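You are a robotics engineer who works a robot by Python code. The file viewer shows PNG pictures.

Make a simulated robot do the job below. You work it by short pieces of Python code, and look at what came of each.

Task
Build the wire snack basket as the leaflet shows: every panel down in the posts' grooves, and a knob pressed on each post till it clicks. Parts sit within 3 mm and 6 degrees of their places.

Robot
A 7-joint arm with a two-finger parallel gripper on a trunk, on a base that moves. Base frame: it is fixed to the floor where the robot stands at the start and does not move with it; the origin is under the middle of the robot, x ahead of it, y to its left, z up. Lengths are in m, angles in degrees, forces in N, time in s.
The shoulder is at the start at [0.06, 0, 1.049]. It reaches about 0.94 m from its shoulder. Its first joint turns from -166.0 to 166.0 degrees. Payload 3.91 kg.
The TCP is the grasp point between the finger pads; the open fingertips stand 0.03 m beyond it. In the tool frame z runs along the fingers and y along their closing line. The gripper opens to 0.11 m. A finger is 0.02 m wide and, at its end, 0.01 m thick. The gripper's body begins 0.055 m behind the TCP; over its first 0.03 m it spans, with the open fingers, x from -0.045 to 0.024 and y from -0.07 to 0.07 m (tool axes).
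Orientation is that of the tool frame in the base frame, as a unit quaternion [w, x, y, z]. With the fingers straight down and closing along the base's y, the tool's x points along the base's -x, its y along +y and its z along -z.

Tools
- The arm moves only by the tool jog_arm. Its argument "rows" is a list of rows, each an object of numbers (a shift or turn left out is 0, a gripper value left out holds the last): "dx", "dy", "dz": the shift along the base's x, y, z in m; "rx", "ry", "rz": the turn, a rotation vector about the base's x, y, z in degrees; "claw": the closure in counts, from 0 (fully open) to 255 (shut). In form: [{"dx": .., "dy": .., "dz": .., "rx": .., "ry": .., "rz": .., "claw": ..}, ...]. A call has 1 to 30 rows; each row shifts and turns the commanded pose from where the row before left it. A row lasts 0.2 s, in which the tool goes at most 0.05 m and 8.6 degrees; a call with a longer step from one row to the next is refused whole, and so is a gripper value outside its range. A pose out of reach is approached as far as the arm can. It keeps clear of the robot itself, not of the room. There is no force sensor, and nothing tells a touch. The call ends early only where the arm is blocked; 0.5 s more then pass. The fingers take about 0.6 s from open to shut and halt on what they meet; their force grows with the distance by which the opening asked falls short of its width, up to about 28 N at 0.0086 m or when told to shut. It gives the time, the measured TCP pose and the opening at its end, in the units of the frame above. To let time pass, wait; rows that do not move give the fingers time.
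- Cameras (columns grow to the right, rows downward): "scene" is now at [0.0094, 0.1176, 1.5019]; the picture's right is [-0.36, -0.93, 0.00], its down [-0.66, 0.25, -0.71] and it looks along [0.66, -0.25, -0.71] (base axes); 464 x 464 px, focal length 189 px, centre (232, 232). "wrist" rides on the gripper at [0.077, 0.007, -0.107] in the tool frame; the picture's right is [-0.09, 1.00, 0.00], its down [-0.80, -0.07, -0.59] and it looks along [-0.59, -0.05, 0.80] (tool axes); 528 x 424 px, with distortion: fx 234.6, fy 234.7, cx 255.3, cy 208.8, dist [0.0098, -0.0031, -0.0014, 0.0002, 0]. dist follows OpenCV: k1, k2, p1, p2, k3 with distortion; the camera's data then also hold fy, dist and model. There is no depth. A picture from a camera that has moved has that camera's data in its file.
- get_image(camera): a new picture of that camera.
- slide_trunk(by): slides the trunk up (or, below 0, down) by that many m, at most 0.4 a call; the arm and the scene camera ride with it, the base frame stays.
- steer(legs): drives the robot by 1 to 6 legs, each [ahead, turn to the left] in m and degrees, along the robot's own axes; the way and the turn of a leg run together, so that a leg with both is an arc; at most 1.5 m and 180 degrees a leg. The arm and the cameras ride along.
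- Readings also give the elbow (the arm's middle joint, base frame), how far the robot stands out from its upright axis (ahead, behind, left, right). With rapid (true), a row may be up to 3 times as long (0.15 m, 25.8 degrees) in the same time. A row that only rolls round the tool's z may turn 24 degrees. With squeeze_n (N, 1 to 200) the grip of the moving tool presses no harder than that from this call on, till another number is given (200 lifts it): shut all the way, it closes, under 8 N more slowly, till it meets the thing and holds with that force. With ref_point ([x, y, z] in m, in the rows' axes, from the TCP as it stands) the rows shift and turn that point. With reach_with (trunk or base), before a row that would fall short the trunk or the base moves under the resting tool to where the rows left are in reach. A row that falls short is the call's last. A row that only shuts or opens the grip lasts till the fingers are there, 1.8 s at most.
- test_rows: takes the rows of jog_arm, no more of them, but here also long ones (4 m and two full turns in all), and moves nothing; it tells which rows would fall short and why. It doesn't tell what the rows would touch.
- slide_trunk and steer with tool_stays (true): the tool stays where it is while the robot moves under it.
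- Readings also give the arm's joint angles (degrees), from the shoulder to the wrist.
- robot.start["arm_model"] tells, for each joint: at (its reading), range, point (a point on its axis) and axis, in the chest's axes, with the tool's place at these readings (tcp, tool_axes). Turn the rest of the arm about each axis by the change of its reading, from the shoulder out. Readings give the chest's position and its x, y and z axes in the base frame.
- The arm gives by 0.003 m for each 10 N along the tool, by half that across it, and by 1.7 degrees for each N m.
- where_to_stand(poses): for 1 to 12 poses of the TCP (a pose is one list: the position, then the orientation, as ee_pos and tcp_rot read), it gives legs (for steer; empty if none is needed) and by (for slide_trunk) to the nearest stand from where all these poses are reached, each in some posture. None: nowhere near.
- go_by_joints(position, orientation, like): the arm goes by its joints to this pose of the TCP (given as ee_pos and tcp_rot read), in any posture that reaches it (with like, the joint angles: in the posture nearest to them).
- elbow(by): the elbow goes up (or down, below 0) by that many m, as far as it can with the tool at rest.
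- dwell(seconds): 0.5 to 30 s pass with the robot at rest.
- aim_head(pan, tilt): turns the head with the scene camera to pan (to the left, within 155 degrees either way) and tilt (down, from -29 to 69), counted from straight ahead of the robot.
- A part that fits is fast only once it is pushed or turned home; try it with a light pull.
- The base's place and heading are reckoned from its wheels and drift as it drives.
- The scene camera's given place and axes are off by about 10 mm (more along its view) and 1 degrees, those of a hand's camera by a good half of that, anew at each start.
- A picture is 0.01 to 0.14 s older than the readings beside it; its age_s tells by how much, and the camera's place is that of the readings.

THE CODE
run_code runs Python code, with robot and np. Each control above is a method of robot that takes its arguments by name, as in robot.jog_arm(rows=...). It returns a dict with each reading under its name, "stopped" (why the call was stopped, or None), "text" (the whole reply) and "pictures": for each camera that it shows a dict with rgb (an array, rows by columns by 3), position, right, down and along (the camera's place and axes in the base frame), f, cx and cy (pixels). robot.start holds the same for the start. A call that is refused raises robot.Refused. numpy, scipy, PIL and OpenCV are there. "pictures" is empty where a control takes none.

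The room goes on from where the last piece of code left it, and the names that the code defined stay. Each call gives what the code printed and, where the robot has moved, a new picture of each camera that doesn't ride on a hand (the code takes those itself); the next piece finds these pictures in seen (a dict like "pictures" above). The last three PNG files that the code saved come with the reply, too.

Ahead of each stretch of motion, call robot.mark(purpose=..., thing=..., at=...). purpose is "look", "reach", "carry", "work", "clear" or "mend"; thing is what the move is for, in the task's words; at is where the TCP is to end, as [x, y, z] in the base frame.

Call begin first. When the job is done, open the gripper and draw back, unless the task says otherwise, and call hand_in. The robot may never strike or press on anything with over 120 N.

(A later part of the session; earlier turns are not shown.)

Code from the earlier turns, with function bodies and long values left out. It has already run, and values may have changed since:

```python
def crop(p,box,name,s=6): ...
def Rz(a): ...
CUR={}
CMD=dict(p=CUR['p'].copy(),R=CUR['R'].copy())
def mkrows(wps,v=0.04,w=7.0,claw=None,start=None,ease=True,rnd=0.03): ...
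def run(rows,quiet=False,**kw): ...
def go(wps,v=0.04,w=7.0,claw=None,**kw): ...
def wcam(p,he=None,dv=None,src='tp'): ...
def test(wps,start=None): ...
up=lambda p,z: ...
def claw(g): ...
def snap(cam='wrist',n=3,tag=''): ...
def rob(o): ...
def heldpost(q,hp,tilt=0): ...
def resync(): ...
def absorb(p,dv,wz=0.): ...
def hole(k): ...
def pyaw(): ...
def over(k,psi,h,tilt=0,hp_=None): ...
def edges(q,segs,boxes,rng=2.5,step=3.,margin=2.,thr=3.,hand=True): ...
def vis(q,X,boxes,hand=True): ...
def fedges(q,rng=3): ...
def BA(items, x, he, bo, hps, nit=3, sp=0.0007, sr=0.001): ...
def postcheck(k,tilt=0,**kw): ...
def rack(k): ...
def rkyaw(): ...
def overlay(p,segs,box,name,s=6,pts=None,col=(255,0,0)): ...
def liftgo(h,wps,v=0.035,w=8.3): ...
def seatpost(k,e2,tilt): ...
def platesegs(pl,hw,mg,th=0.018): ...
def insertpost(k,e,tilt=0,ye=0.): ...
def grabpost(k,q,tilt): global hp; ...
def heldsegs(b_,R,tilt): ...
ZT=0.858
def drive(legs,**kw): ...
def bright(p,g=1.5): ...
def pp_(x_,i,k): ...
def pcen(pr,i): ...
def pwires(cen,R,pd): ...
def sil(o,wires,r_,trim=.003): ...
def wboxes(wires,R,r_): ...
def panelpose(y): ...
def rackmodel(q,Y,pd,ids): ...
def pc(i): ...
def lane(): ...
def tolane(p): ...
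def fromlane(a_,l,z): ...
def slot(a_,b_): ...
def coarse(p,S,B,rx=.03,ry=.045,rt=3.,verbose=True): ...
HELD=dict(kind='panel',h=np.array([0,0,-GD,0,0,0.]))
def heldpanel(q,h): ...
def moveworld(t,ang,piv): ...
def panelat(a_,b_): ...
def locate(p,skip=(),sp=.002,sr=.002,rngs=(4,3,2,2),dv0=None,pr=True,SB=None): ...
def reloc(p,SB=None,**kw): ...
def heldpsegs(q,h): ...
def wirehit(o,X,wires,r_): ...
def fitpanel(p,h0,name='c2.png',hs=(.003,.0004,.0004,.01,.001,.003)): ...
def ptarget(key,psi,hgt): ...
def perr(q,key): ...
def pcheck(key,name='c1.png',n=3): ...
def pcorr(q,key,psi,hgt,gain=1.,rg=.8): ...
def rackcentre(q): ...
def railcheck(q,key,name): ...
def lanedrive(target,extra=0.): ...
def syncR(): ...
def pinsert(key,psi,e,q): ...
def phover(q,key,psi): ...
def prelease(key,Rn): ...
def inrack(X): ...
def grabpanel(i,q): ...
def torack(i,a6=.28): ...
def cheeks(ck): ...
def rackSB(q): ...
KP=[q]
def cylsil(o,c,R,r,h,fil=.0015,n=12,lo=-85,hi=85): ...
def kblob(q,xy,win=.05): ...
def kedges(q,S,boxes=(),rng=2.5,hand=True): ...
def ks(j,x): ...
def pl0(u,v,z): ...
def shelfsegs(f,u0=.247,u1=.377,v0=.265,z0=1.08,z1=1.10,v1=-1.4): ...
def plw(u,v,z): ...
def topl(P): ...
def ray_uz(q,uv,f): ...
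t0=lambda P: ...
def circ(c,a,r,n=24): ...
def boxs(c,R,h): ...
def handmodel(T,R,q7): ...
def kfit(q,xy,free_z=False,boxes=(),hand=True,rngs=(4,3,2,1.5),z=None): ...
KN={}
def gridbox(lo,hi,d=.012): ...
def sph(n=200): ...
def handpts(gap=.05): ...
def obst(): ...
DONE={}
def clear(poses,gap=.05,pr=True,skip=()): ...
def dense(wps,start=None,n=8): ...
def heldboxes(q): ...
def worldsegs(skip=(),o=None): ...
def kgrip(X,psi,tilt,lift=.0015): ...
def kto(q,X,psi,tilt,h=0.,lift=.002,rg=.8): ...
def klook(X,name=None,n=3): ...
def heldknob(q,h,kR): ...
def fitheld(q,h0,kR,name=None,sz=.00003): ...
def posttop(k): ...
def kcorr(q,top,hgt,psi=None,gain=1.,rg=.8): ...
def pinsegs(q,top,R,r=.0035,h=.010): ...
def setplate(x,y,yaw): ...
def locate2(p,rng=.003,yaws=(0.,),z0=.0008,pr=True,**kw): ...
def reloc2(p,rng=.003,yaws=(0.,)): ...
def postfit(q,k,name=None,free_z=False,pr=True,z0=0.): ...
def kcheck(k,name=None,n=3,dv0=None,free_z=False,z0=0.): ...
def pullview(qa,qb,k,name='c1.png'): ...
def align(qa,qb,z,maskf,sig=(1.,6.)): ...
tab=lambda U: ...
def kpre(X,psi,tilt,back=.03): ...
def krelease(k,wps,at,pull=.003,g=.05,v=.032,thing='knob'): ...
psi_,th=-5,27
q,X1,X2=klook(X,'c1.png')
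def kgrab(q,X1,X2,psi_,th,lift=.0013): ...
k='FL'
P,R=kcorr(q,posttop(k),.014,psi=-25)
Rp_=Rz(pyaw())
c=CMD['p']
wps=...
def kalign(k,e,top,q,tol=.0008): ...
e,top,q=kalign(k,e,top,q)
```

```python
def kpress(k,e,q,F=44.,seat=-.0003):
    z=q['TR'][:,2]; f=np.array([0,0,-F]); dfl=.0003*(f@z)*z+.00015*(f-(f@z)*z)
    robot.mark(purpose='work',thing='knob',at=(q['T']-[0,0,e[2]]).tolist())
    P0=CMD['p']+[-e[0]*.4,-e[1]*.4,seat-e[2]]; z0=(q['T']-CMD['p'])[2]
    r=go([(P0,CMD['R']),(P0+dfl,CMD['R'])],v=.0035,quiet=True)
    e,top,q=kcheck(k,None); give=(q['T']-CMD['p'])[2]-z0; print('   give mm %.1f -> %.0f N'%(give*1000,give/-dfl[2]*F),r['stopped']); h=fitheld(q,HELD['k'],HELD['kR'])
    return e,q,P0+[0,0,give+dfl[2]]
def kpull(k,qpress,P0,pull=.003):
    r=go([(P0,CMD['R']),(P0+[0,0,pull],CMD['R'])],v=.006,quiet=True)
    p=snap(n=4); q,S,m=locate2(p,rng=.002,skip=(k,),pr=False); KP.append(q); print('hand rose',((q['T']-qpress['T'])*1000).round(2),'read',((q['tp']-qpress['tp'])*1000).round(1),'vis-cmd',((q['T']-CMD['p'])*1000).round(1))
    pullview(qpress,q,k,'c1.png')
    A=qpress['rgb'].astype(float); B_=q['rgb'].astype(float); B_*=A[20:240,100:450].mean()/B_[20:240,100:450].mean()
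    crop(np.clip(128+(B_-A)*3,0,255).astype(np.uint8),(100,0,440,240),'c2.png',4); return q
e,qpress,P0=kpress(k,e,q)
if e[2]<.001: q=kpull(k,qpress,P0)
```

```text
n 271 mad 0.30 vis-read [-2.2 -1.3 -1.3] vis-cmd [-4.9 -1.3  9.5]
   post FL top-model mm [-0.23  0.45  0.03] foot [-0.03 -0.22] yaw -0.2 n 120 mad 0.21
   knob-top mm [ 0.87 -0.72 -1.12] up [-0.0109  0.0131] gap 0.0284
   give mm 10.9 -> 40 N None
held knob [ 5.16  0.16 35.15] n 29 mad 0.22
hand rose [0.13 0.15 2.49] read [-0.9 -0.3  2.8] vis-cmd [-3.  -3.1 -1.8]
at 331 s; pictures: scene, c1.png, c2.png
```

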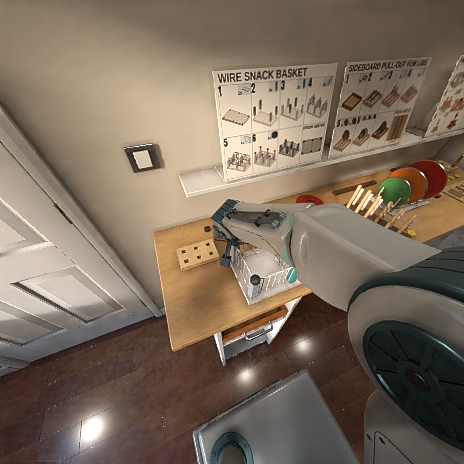

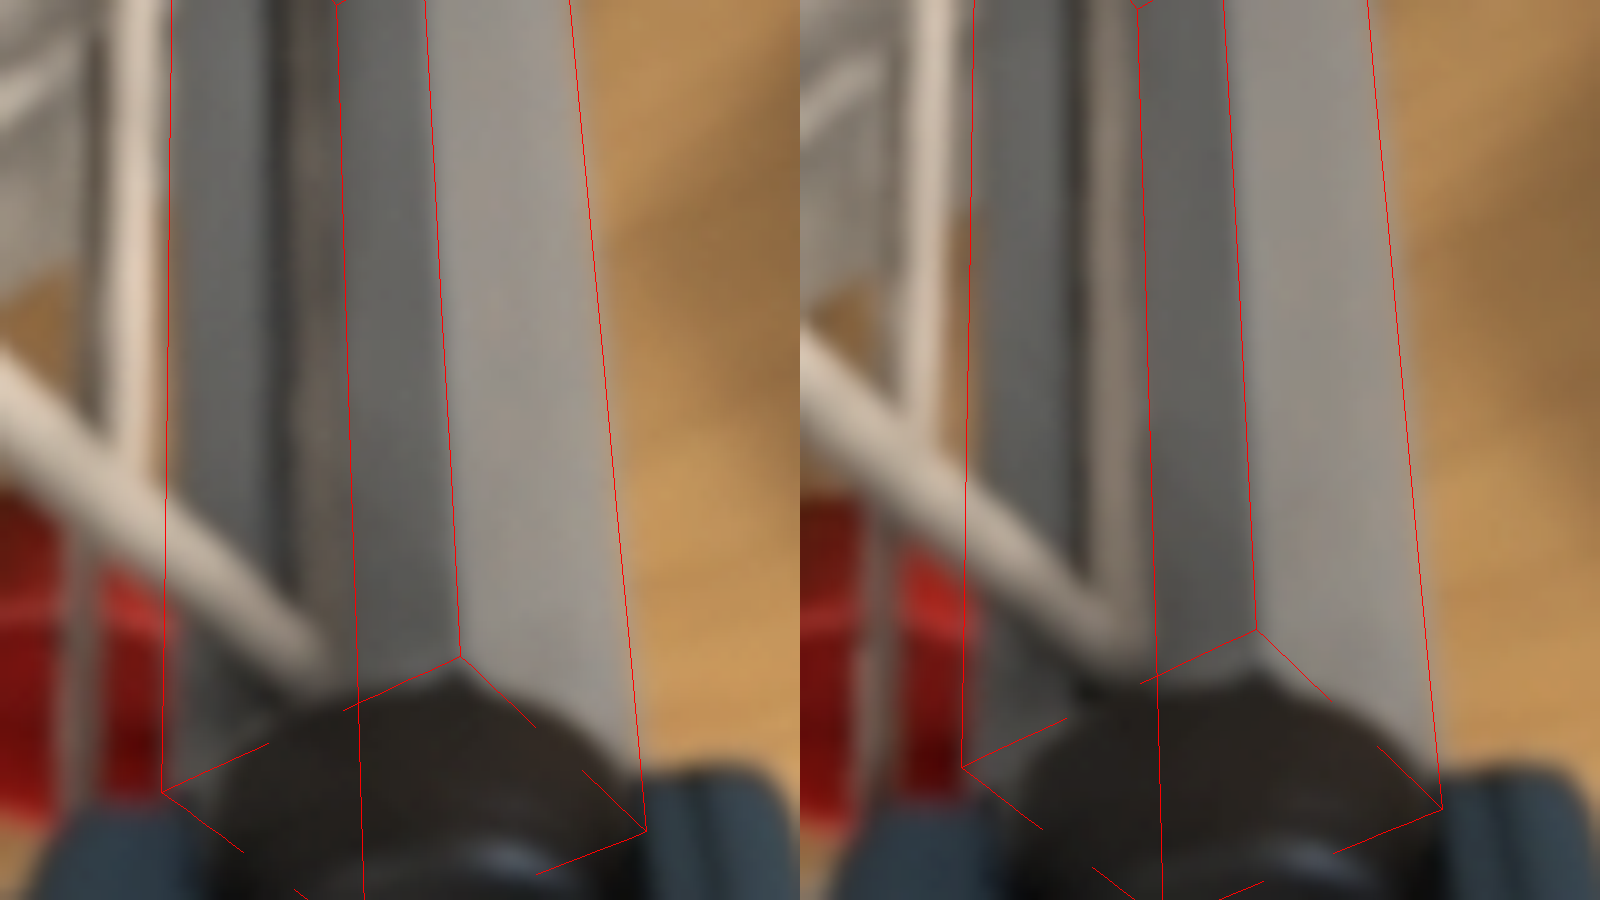

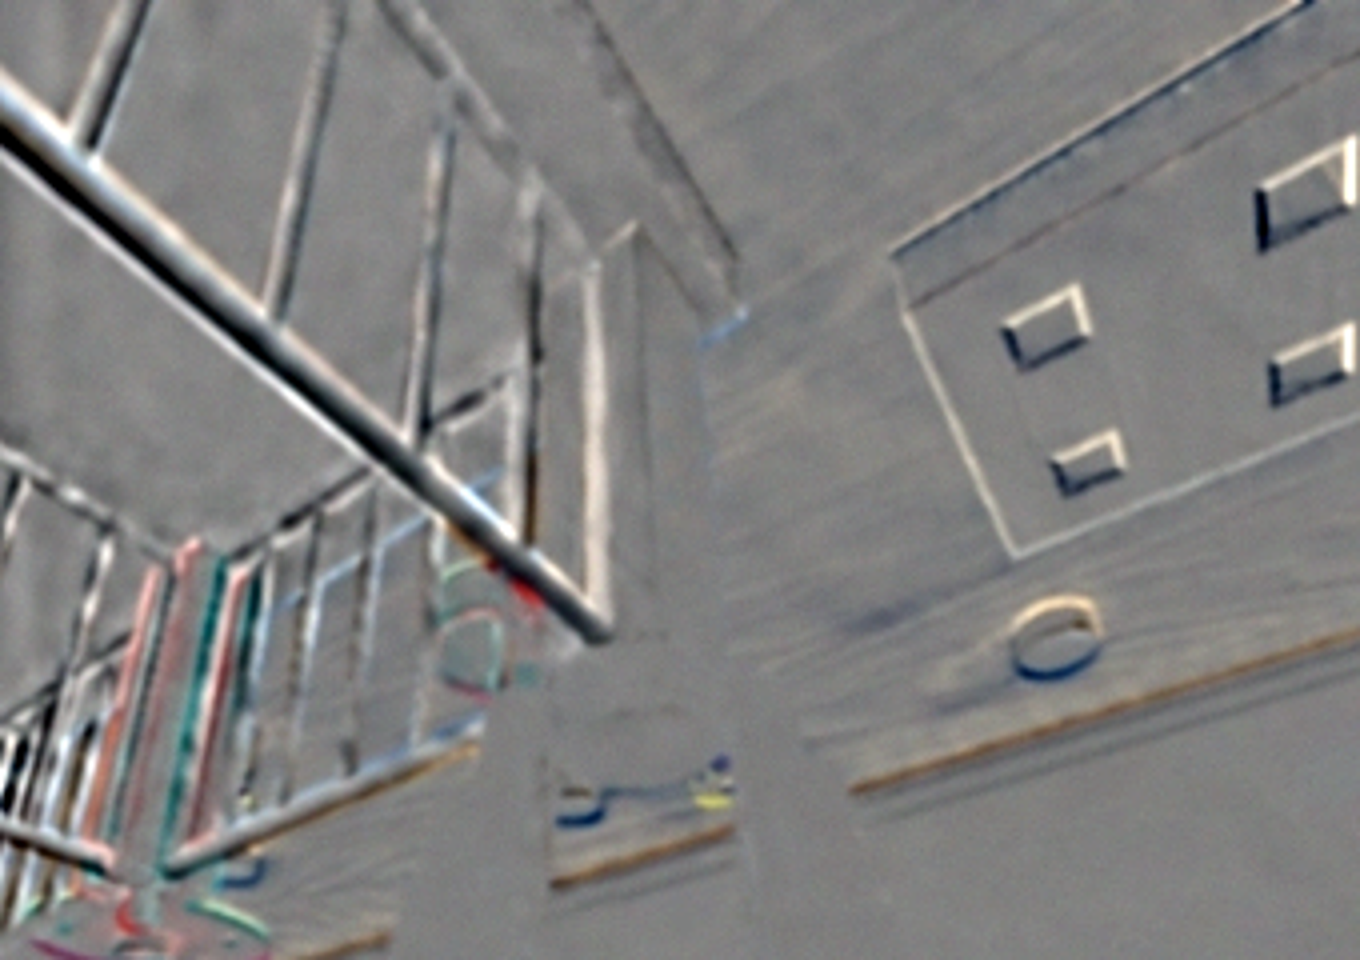

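```python
psi_,th=-8,27; X=plw(*KN['K3'],ZT)+Rz(pyaw())@[.001,.003,0]; T,R=kgrip(X,psi_,th); off=np.array([.002,.002,0]); Rp_=Rz(pyaw())
DONE[k]=1
wps=[(plw(.135,.205,1.03),Rz(-5)@R),(kpre(X,psi_,th,.085)[0]+Rp_@[-.012,.004,0],R),(kpre(X,psi_,th,.032)[0]+off,R)]
cl=clear(dense([(CMD['p']+[0,0,.027],CMD['R'])]+wps+[(T,R)])[8:]); test(wps+[(T+off,R)])
assert cl[0][1][0]>.008
r=krelease('FL',wps,T)
q,X1,X2=klook(X,'c1.png'); KP.append(q); print(topl(X1),topl(X2))
```

```text
[(('finger', 'FL'), (0.011, 3)), (('wrist', 'shelf'), (0.014, 31)), (('body', 'shelf'), (0.017, 18)), (('flange', 'shelf'), (0.02, 23)), (('finger', 'basket'), (0.028, 3))]
every row is in reach
t 335.7 p [1.0465, 0.3516, 0.92] yaw -24.12 toolz [ 0.4142 -0.1839 -0.8914] gap 0.0505 q [-80.4, 65.3, 24.4, 46.2, -34.5, 46.8, 24.2] base [0.3005, 0.6277, -104.1] stopped None
   meas-cmd mm [-1.7 -2.1  0.7] deg [ 0.09  0.02 -0.49]
knob in tool (table) [ 4.56  0.86 67.25] (size) [ 5.88  0.84 64.06] dz 2.25 n 30 read-cmd [-1.7 -2.1  0.7]
[0.2877 0.2018 0.858 ] [0.2851 0.2022 0.8602]
at 336 s; pictures: scene, c1.png
```

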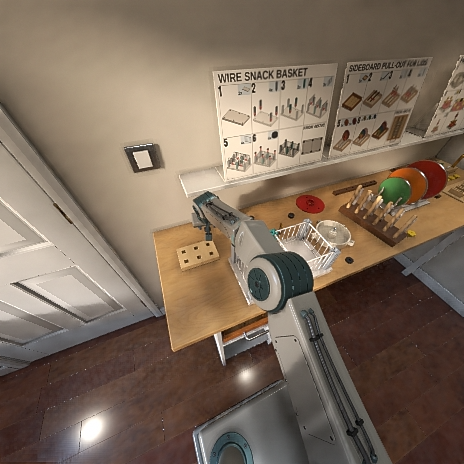

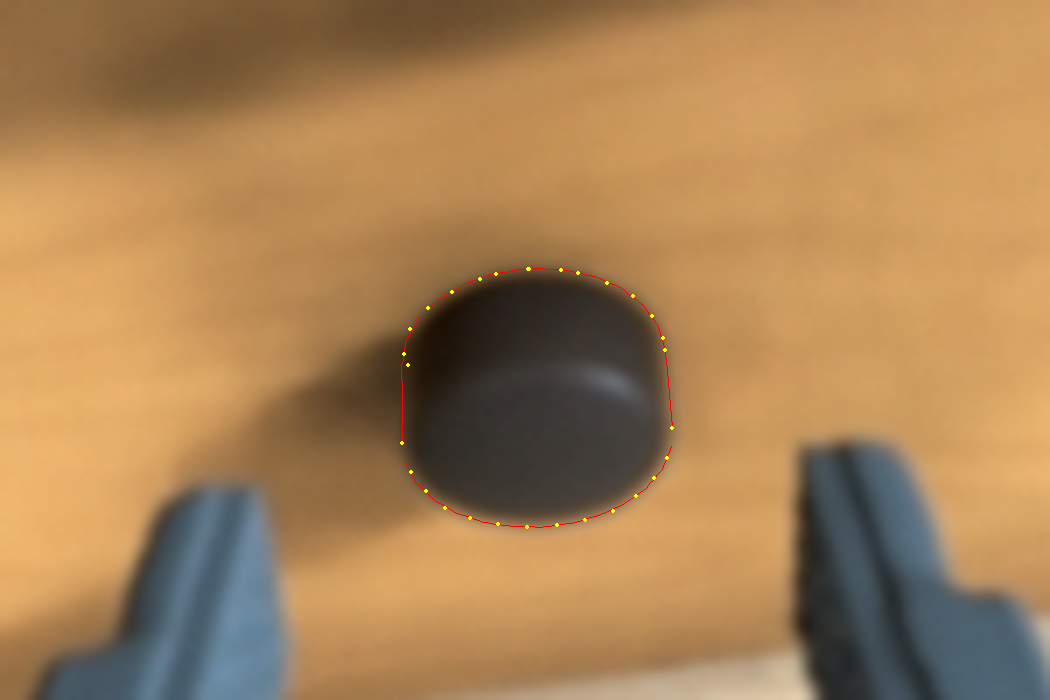

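```python
def kgrab(q,X1,X2,psi_,th,lift=.0015):
    r=go([kto(q,X1*.15+X2*.85,psi_,th,0.,lift=lift,rg=.7)],v=.012,quiet=True)
    q,X1,X2=klook(X1,'c1.png',n=4); KP.append(q); ho=q['TR'].T@((X1*.15+X2*.85)-q['T']); kR=q['TR'].T.copy()
    print('   low corner above table',round(float((q['TR']@(np.array([.01,0,.03])-ho))[2]*1000),2))
    r=run([dict(claw=255)],quiet=True); print('   gap',CUR['gap'],CUR['r']['stopped']); assert .027<CUR['gap']<.030
    p=snap(n=4); q=wcam(p); KP.append(q); h=fitheld(q,ho*[1,0,1],kR,'c2.png'); HELD.update(kind='knob',k=h.copy(),kR=kR); return q
q=kgrab(q,X1,X2,psi_,th)
k='NM'; P,R=kcorr(q,posttop(k)+[.001,.003,0],.015,psi=-22)
c=CMD['p']
wps=[(c+Rp_@[-.008,0,.02],CMD['R']),(c+Rp_@[-.06,.0,.075],CMD['R']),(c+Rp_@[-.13,-.02,.155],Rz(-6)@CMD['R']),(P+Rp_@[.025,.02,.022],R),(P+[0,0,.012],R),(P,R)]
cl=clear(dense(wps),gap=.03); test(wps)
```

```text
knob in tool (table) [ 6.76 -1.09 33.74] (size) [ 6.74 -1.09 33.77] dz -0.02 n 38 read-cmd [ 0.3 -1.7 -0.9]
   low corner above table 1.86
   gap 0.0286 None
held knob [ 6.42  0.05 33.93] n 32 mad 0.05
[(('finger', 'NM'), (0.006, 47)), (('wrist', 'shelf'), (0.012, 0)), (('finger', 'basket'), (0.017, 47)), (('flange', 'shelf'), (0.017, 7)), (('finger', 'FL'), (0.021, 27))]
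every row is in reach
at 338 s; pictures: scene, c1.png, c2.png
```

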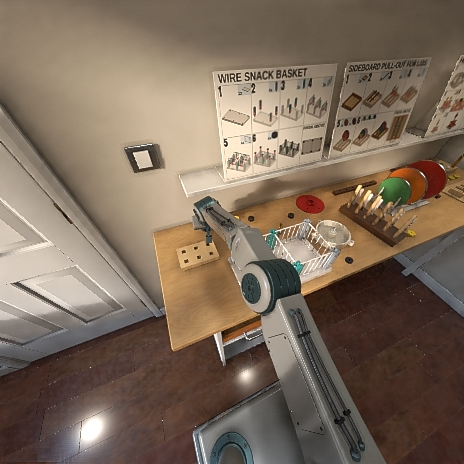

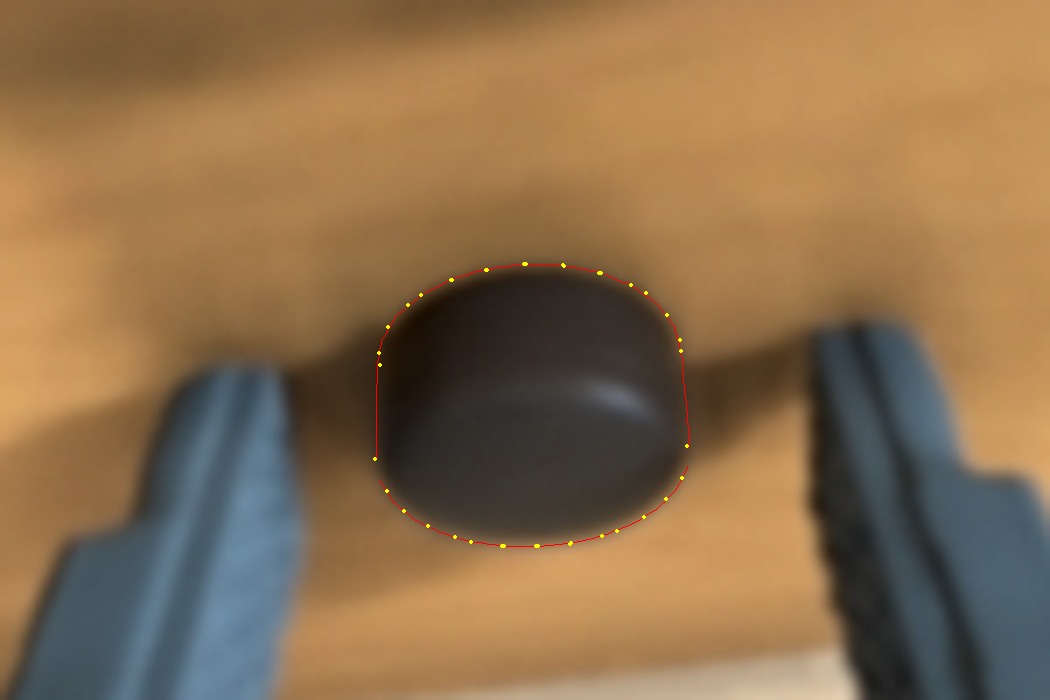

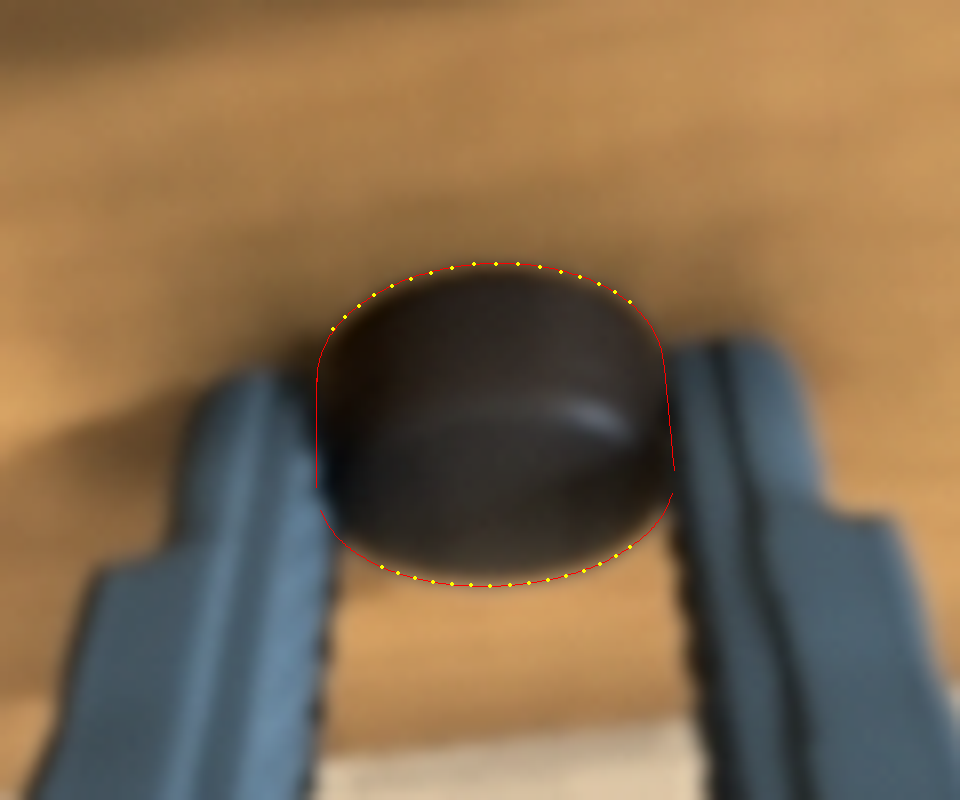

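```python
wps[2]=(wps[2][0]+[0,0,.005],wps[2][1])
robot.mark(purpose='carry',thing='knob',at=(P-[0,0,.015]).tolist())
r=go(wps,v=.03)
e,top,q=kcheck(k,'c1.png'); h=fitheld(q,HELD['k'],HELD['kR']); overlay(q,worldsegs()[0],(0,0,528,300),'c2.png',3)
```

```text
t 342.1 p [0.6591, 0.2539, 1.0292] yaw -45.36 toolz [ 0.3192 -0.3252 -0.8901] gap 0.0286 q [-45.1, 11.8, 22.6, 120.4, -20.5, 23.0, 24.3] base [0.3005, 0.6277, -104.1] stopped None
   meas-cmd mm [-2.8 -2.7 -0.3] deg [-0.14 -0.13 -0.13]
n 394 mad 0.33 vis-read [-0.4 -1.6 -2.2] vis-cmd [-3.2 -4.3 -2.5]
   post NM top-model mm [ 0.36 -0.18 -0.06] foot [ 0.46 -0.55] yaw 0.6 n 154 mad 0.17
   knob-top mm [-2.02  0.62 12.22] up [0.0022 0.0011] gap 0.0286
held knob [ 6.3  -0.01 34.  ] n 30 mad 0.16
at 342 s; pictures: scene, c1.png, c2.png
```

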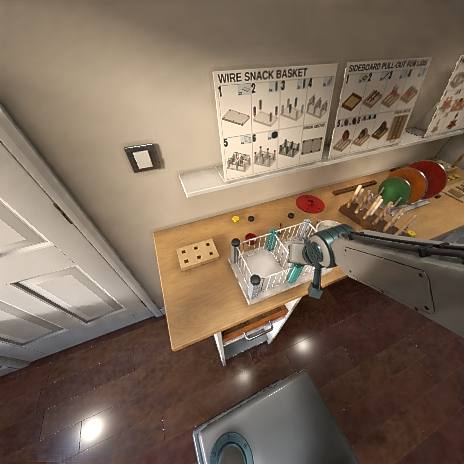

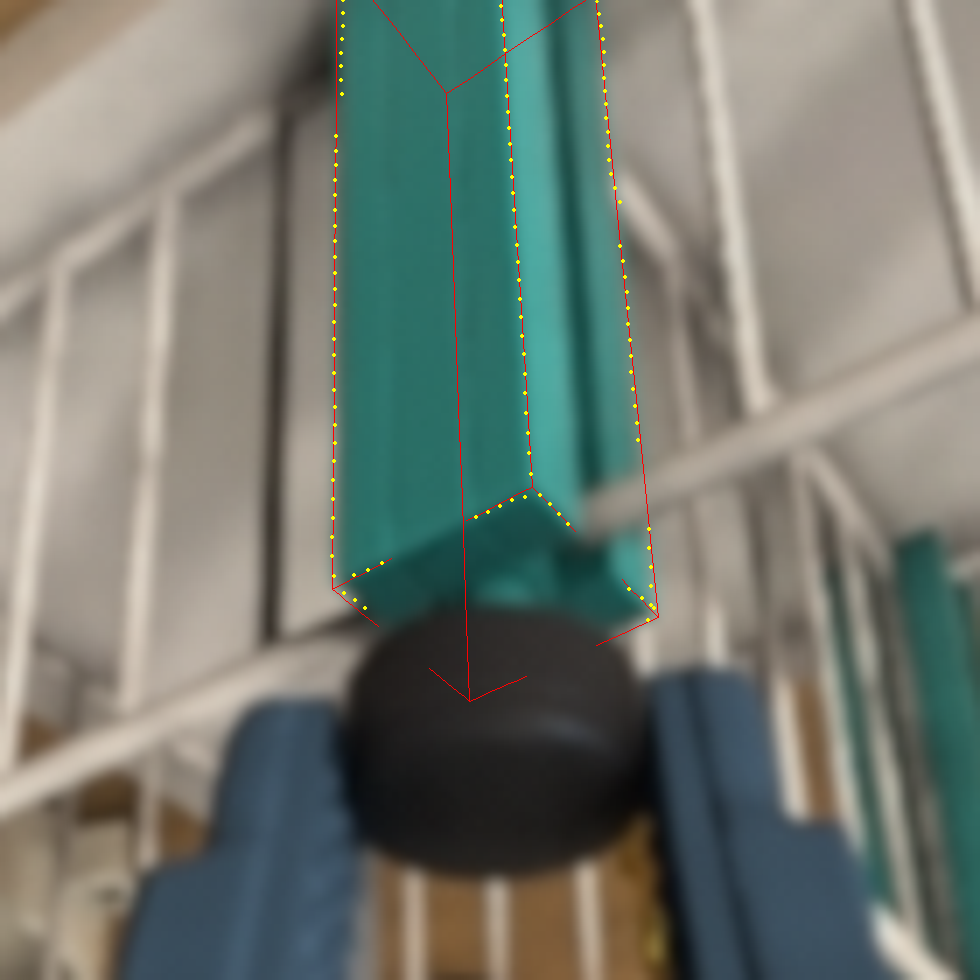

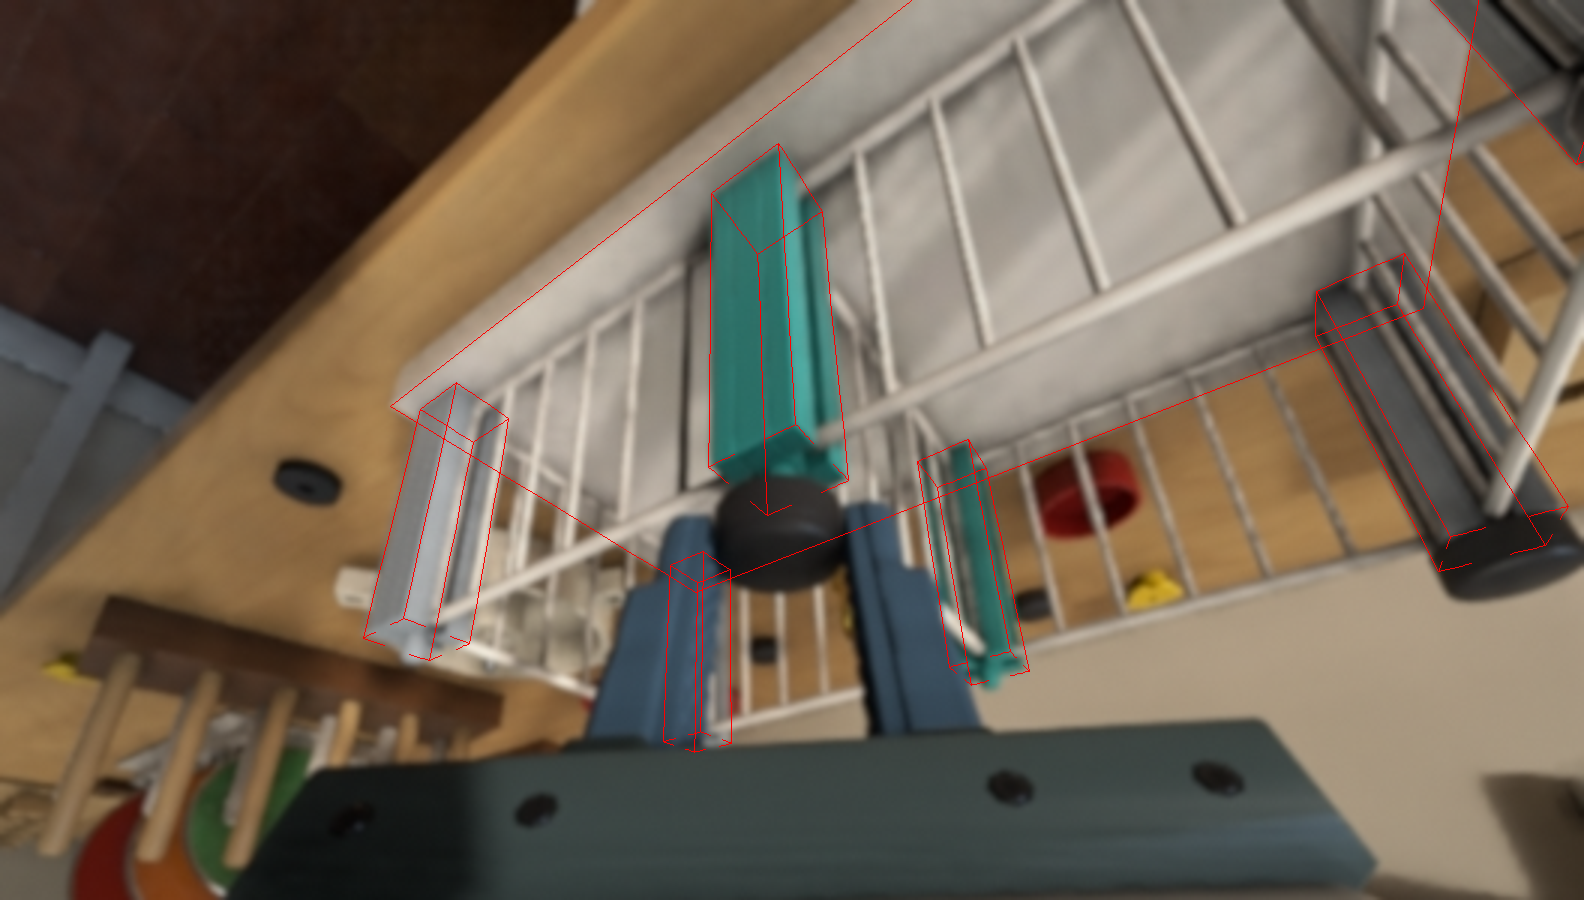

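```python
e,top,q=kalign(k,e,top,q)
if e[2]<.0035:
    e,qpress,P0=kpress(k,e,q,seat=-.0007)
    if e[2]<.001: q=kpull(k,qpress,P0)
```

```text
n 387 mad 0.31 vis-read [-1.5 -2.2 -2.8] vis-cmd [-3.  -3.5 -2.2]
   post NM top-model mm [ 0.46 -0.22 -0.05] foot [ 0.51 -0.59] yaw 0.6 n 154 mad 0.15
   knob-top mm [-0.09  0.94 10.74] up [0.0034 0.0009] gap 0.0286
n 392 mad 0.33 vis-read [-2.1 -1.5 -1.6] vis-cmd [-3.3 -3.3 -2.4]
   post NM top-model mm [ 0.41 -0.2  -0.04] foot [ 0.48 -0.48] yaw 0.7 n 153 mad 0.17
   knob-top mm [-0.27  0.21 10.3 ] up [0.003  0.0011] gap 0.0286
n 382 mad 0.33 vis-read [-1.4 -1.9 -0.9] vis-cmd [-2.6 -4.2 -1.9]
   post NM top-model mm [ 1.18 -1.19  0.  ] foot [ 0.54 -0.61] yaw 0.7 n 137 mad 0.10
   knob-top mm [-0.16  0.27  2.44] up [ 0.0031 -0.0012] gap 0.0286
n 383 mad 0.36 vis-read [-2.6 -2.2 -2.3] vis-cmd [-4.1 -2.5  9.5]
   post NM top-model mm [ 1.31 -1.4  -0.01] foot [ 0.77 -0.73] yaw 0.6 n 130 mad 0.15
   knob-top mm [ 0.34 -0.35 -0.97] up [-0.0032  0.0131] gap 0.0286
   give mm 11.4 -> 42 N None
held knob [ 6.11  0.1  34.09] n 31 mad 0.27
hand rose [-0.49 -1.37  2.01] read [-0.8 -1.6  0.9] vis-cmd [-2.7 -5.8 -2.9]
at 347 s; pictures: scene, c1.png, c2.png
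```

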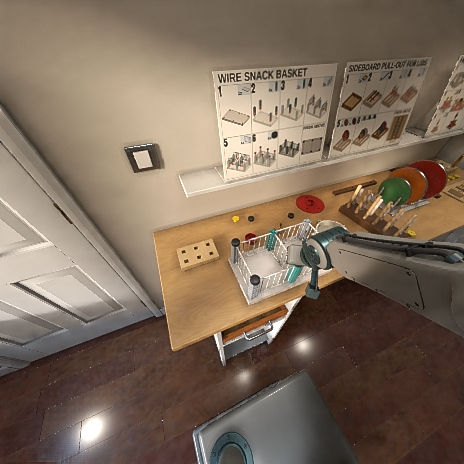

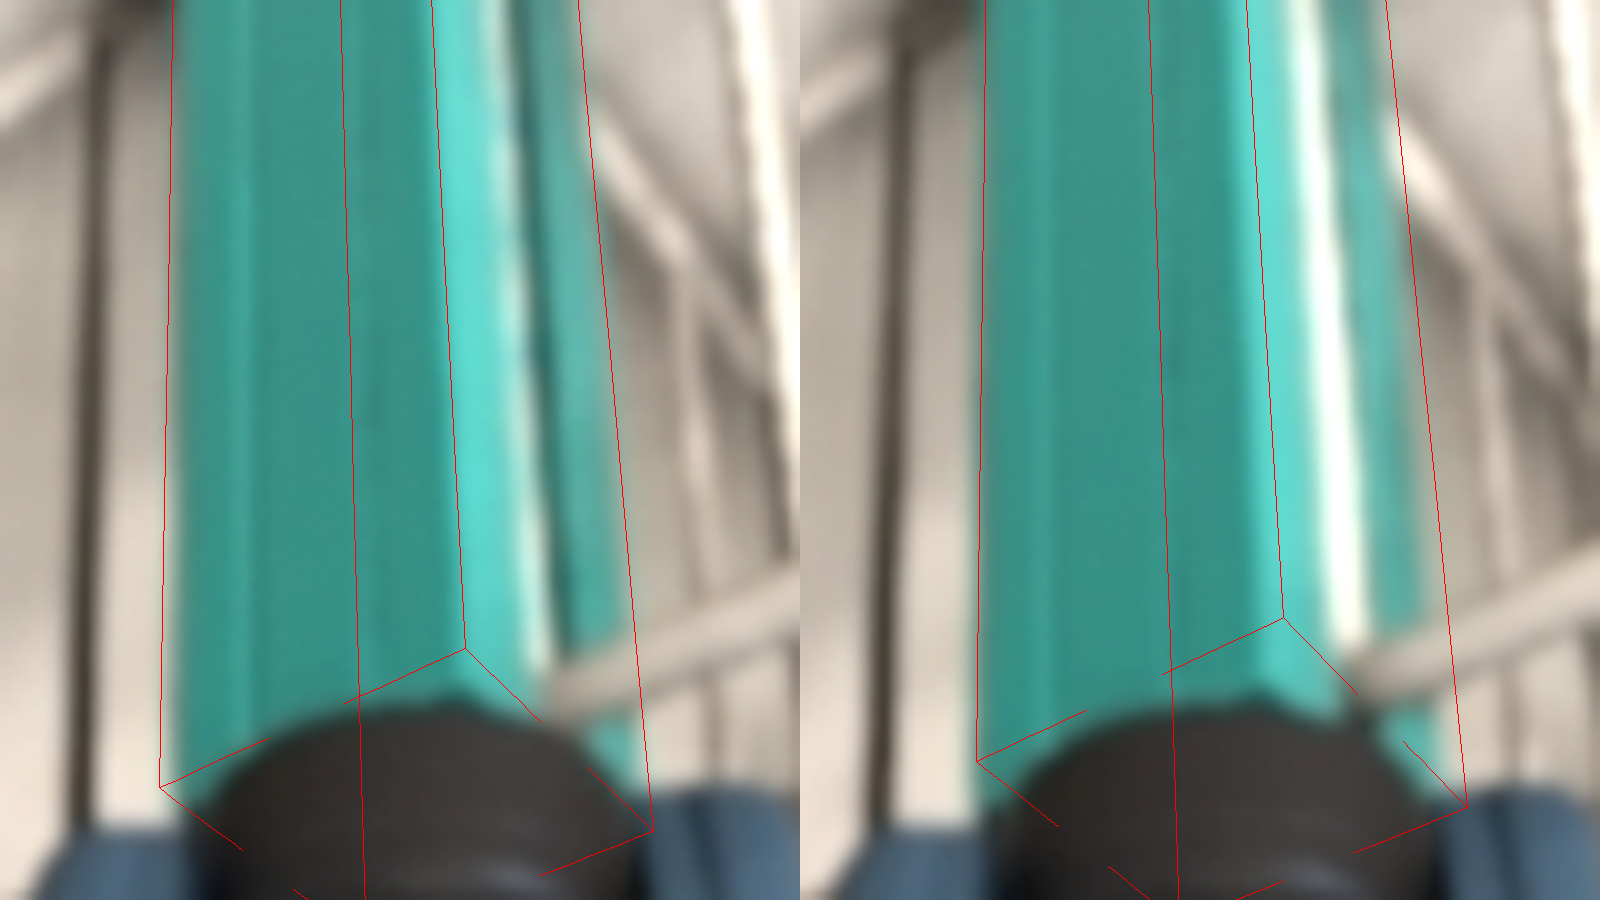

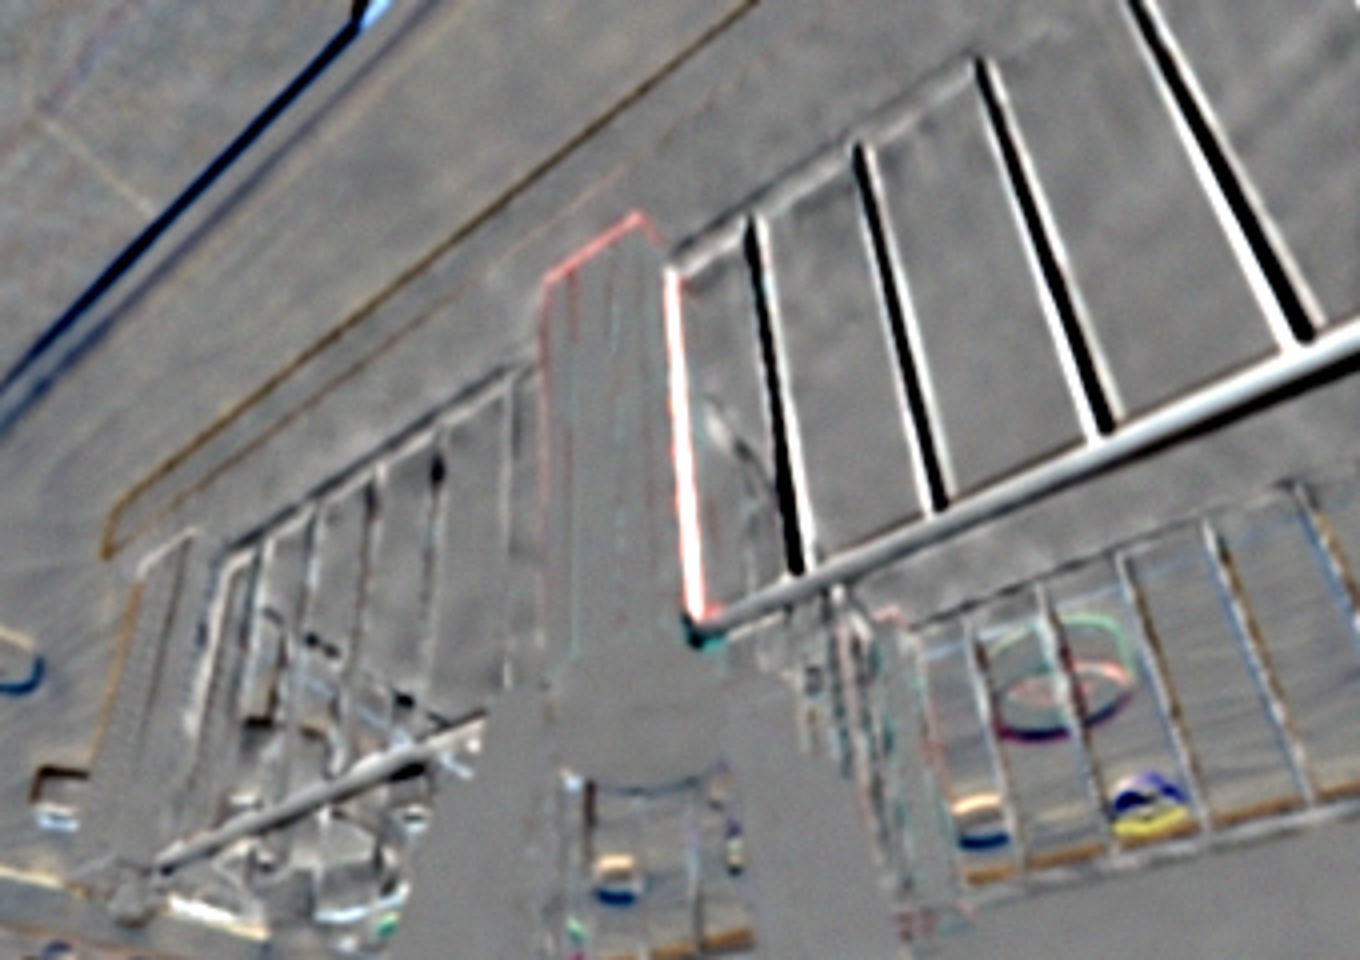

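```python
DONE[k]=1
X=plw(*KN['K4'],ZT)+Rp_@[.001,.003,0]; best=[]
for psi_,th in ((-20,28),(-25,30),(-30,31),(-35,33)):
    T,R=kgrip(X,psi_,th); Pp=kpre(X,psi_,th,.03)[0]
    for du1,dz1 in ((-.02,.05),(-.027,.06),(-.035,.075),(-.045,.085)):
        for du2,dz2 in ((-.075,.12),(-.09,.135),(-.1,.13)):
            dv=-np.tan(np.radians(psi_))
            wps=[(T+Rp_@[-.17,.035,.15],R),(T+Rp_@[du2,-du2*dv*.6,dz2],R),(T+Rp_@[du1,-du1*dv,dz1],R),(Pp,R),(T,R)]
            cl=clear(dense(wps[1:],start=wps[0],n=5),pr=False); best.append((cl[0][1][0],cl[1][1][0],psi_,th,du1,dz1,du2,dz2,cl[0][0],cl[1][0]))
best.sort(reverse=True)
for b_ in best[:14]: print(b_)
for psi_,th in ((-20,28),(-25,30),(-30,31),(-35,33)):
    T,R=kgrip(X,psi_,th); test([(T+[0,0,.15],R),(T+off+Rp_@[.004,0,0],R)])
```

```text
(0.017, 0.02, -20, 28, -0.02, 0.05, -0.1, 0.13, ('finger', 'FM'), ('body', 'shelf'))
(0.017, 0.02, -25, 30, -0.02, 0.05, -0.1, 0.13, ('finger', 'FM'), ('body', 'shelf'))
(0.017, 0.018, -25, 30, -0.02, 0.05, -0.09, 0.135, ('finger', 'FM'), ('body', 'shelf'))
(0.017, 0.017, -20, 28, -0.02, 0.05, -0.09, 0.135, ('finger', 'FM'), ('body', 'shelf'))
(0.017, 0.017, -20, 28, -0.045, 0.085, -0.075, 0.12, ('finger', 'FM'), ('body', 'shelf'))
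(0.017, 0.017, -20, 28, -0.045, 0.085, -0.09, 0.135, ('finger', 'FM'), ('body', 'shelf'))
(0.017, 0.017, -20, 28, -0.045, 0.085, -0.1, 0.13, ('finger', 'FM'), ('body', 'shelf'))
(0.017, 0.017, -25, 30, -0.045, 0.085, -0.075, 0.12, ('finger', 'FM'), ('body', 'shelf'))
(0.017, 0.017, -25, 30, -0.045, 0.085, -0.09, 0.135, ('finger', 'FM'), ('body', 'shelf'))
(0.017, 0.017, -25, 30, -0.045, 0.085, -0.1, 0.13, ('finger', 'FM'), ('body', 'shelf'))
(0.016, 0.019, -30, 31, -0.02, 0.05, -0.1, 0.13, ('finger', 'FM'), ('body', 'shelf'))
(0.016, 0.017, -30, 31, -0.02, 0.05, -0.09, 0.135, ('body', 'shelf'), ('finger', 'FM'))
(0.016, 0.017, -30, 31, -0.045, 0.085, -0.075, 0.12, ('body', 'shelf'), ('finger', 'FM'))
(0.016, 0.017, -30, 31, -0.045, 0.085, -0.09, 0.135, ('body', 'shelf'), ('finger', 'FM'))
would fall short: row 1, 2 (row 1: the arm is stretched; short by 0.013 m and 0.0 degrees; another posture of the arm reaches the last pose; with reach_with the robot looks for a place from which the rows are in reach)
would fall short: row 1 (row 1: the arm is stretched; short by 0.007 m and 0.0 degrees; another posture of the arm reaches the last pose; with reach_with the robot looks for a place from which the rows are in reach)
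would fall short: row 1 (row 1: the arm is stretched; short by 0.005 m and 0.0 degrees; another posture of the arm reaches the last pose; with reach_with the robot looks for a place from which the rows are in reach)
every row is in reach
at 347 s; pictures: scene
```

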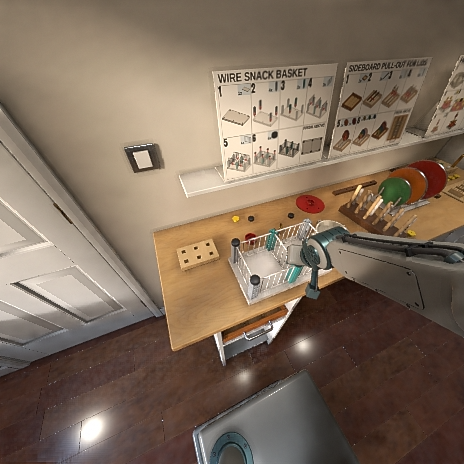

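```python
psi_,th=-25,30; T,R=kgrip(X,psi_,th); dv=-np.tan(np.radians(psi_)); off=np.array([.002,.002,0])
wps=[(T+off+Rp_@[-.175,.035,.16],R),(T+off+Rp_@[-.1,.1*dv*.6,.132],R),(T+off+Rp_@[-.024,.024*dv,.055],R),(kpre(X,psi_,th,.03)[0]+off,R)]
cl=clear([(a-off,b) for a,b in dense([(CMD['p']+[0,0,.027],CMD['R'])]+wps+[(T+off,R)])[8:]]); test(wps+[(T+off+Rp_@[.003,0,0],R)])
def krelease(k,wps,at,pull=.003,g=.05,v=.032,thing='knob',dxy=(0,0)):
    r=run([dict(dx=float(dxy[0]),dy=float(dxy[1]),dz=-pull/2-.0015),dict(dz=-pull/2-.0015),dict(dz=0.)],quiet=True)
    robot.mark(purpose='clear',thing='knob',at=(CMD['p']+[0,0,.034]).tolist())
    r=run([dict(dz=.003,claw=claw(g)),dict(dz=0.)],quiet=True); HELD['kind']=None; DONE[k]=1
    c0=CMD['p']+[0,0,.03]
    if at is not None: robot.mark(purpose='reach',thing=thing,at=np.array(at).tolist())
    return run(mkrows([(c0,CMD['R'])],v=0.015,ease=False)+mkrows(wps,v=v,w=8.3,start=(c0,CMD['R'])))
assert cl[0][1][0]>.009
r=krelease('NM',wps,T,v=.026,dxy=(-.0005,.002))
q,X1,X2=klook(X,'c1.png'); KP.append(q); print(topl(X1),topl(X2),CUR['r']['elbow'],topl(CUR['r']['elbow']))
```

```text
[(('body', 'shelf'), (0.017, 22)), (('finger', 'NM'), (0.018, 0)), (('finger', 'FM'), (0.023, 10)), (('cam', 'basket'), (0.026, 22)), (('wrist', 'shelf'), (0.028, 39))]
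every row is in reach
t 352.7 p [0.9811, 0.1569, 0.9138] yaw -41.18 toolz [ 0.3793 -0.326  -0.8659] gap 0.0503 q [-68.8, 67.6, 18.5, 41.4, -30.5, 44.8, 25.1] base [0.3005, 0.6277, -104.1] stopped None
   meas-cmd mm [ 0.2 -1.7 -2.7] deg [ 0.16 -0.15 -0.46]
knob in tool (table) [ 6.04 -0.07 60.94] (size) [ 6.27 -0.05 60.42] dz 0.34 n 30 read-cmd [ 0.2 -1.7 -2.7]
[ 0.2736 -0.011   0.858 ] [ 0.2732 -0.0108  0.8583] [0.5909, 0.3672, 1.1581] [-0.1816  0.0974  1.1581]
at 353 s; pictures: scene, c1.png
```

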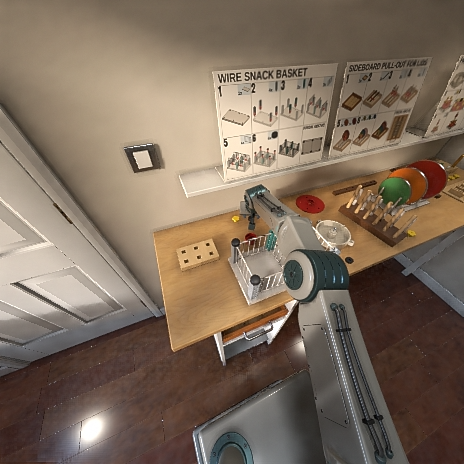

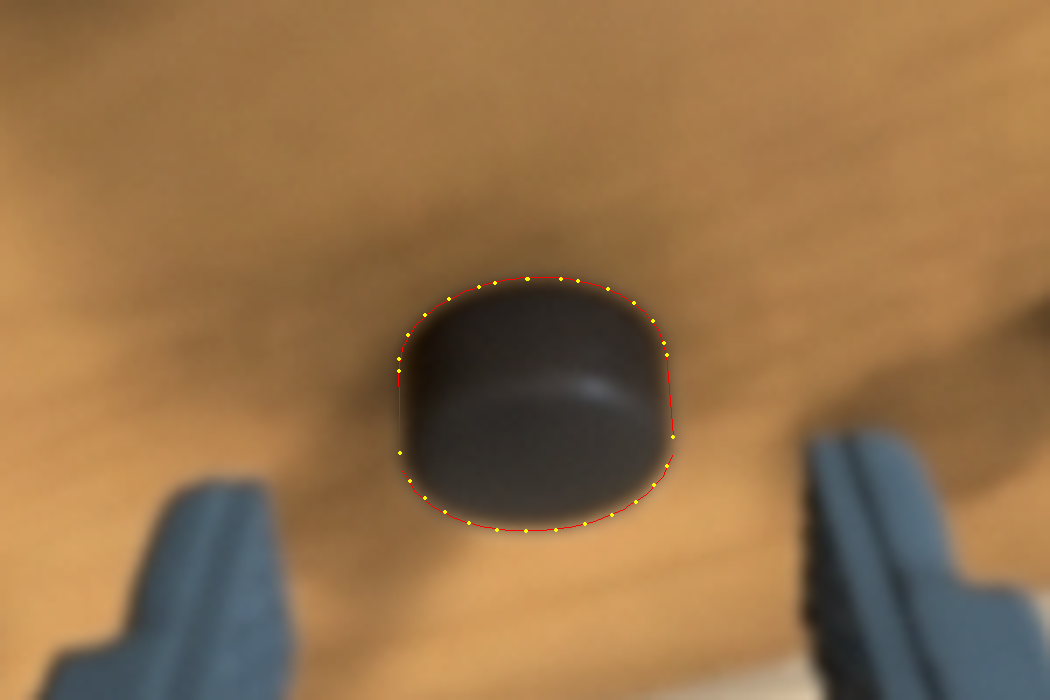

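```python
test([kto(q,X2,psi_,th,0.,lift=.0015,rg=.7)])
q=kgrab(q,X1,X2,psi_,th)
k='FM'; P,R=kcorr(q,posttop(k)+[.002,.003,0.002],.013,psi=-5)
c=CMD['p']
wps=[(c+Rp_@[-.008,.004,.02],CMD['R']),(c+Rp_@[-.024,.011,.055],CMD['R']),(c+Rp_@[-.1,.025,.132],CMD['R']),(P+Rp_@[.035,.003,.016],R),(P+[0,0,.011],R),(P,R)]
cl=clear([(a-off,b) for a,b in dense(wps)],gap=.03); test(wps)
```

```text
every row is in reach
knob in tool (table) [ 5.4   0.08 35.68] (size) [ 5.66  0.11 35.15] dz 0.32 n 38 read-cmd [-1.3 -3.2 -1.8]
   low corner above table 2.34
   gap 0.0284 None
held knob [ 5.27  0.03 35.43] n 30 mad 0.22
[(('finger', 'FM'), (0.009, 47)), (('body', 'shelf'), (0.016, 15)), (('finger', 'basket'), (0.02, 47)), (('cam', 'basket'), (0.027, 17)), (('wrist', 'shelf'), (0.028, 0))]
every row is in reach
at 355 s; pictures: scene, c1.png, c2.png
```

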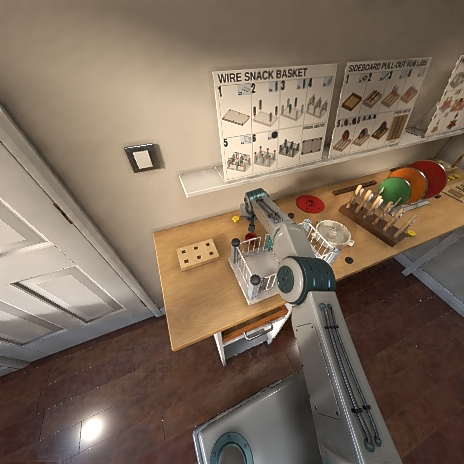

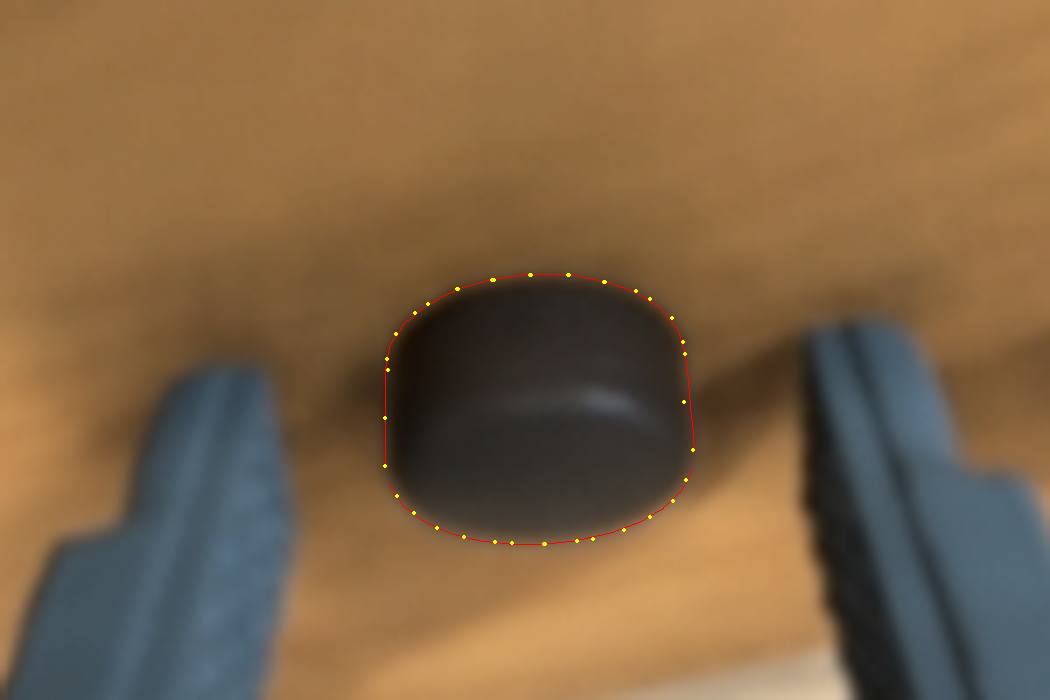

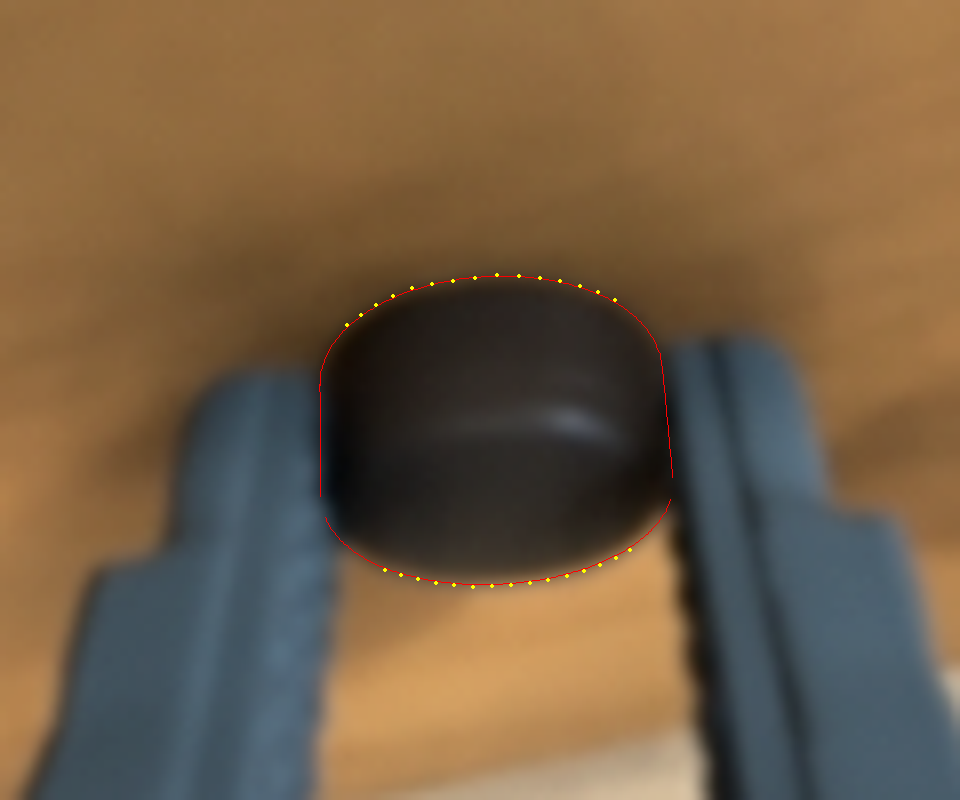

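```python
robot.mark(purpose='carry',thing='knob',at=(P-[0,0,.015]).tolist())
r=go(wps,v=.024)
e,top,q=kcheck(k,'c1.png'); h=fitheld(q,HELD['k'],HELD['kR']); overlay(q,worldsegs()[0],(0,0,528,300),'c2.png',3)
```

```text
t 357.9 p [0.806, 0.219, 1.0301] yaw -45.46 toolz [ 0.3521 -0.3547 -0.8661] gap 0.0284 q [-59.5, 29.2, 17.6, 94.6, -30.7, 31.2, 36.9] base [0.3005, 0.6277, -104.1] stopped None
   meas-cmd mm [-0.3 -0.7 -1.4] deg [ 0.2  -0.09 -0.13]
n 217 mad 0.19 vis-read [-1.1 -2.1 -1.8] vis-cmd [-1.5 -2.8 -3.3]
   post FM top-model mm [ 0.37  0.12 -0.04] foot [ 0.1  -0.62] yaw 0.9 n 140 mad 0.19
   knob-top mm [ 1.53  2.96 13.28] up [0.0024 0.0017] gap 0.0284
held knob [ 5.01 -0.05 35.58] n 29 mad 0.19
at 358 s; pictures: scene, c1.png, c2.png
```

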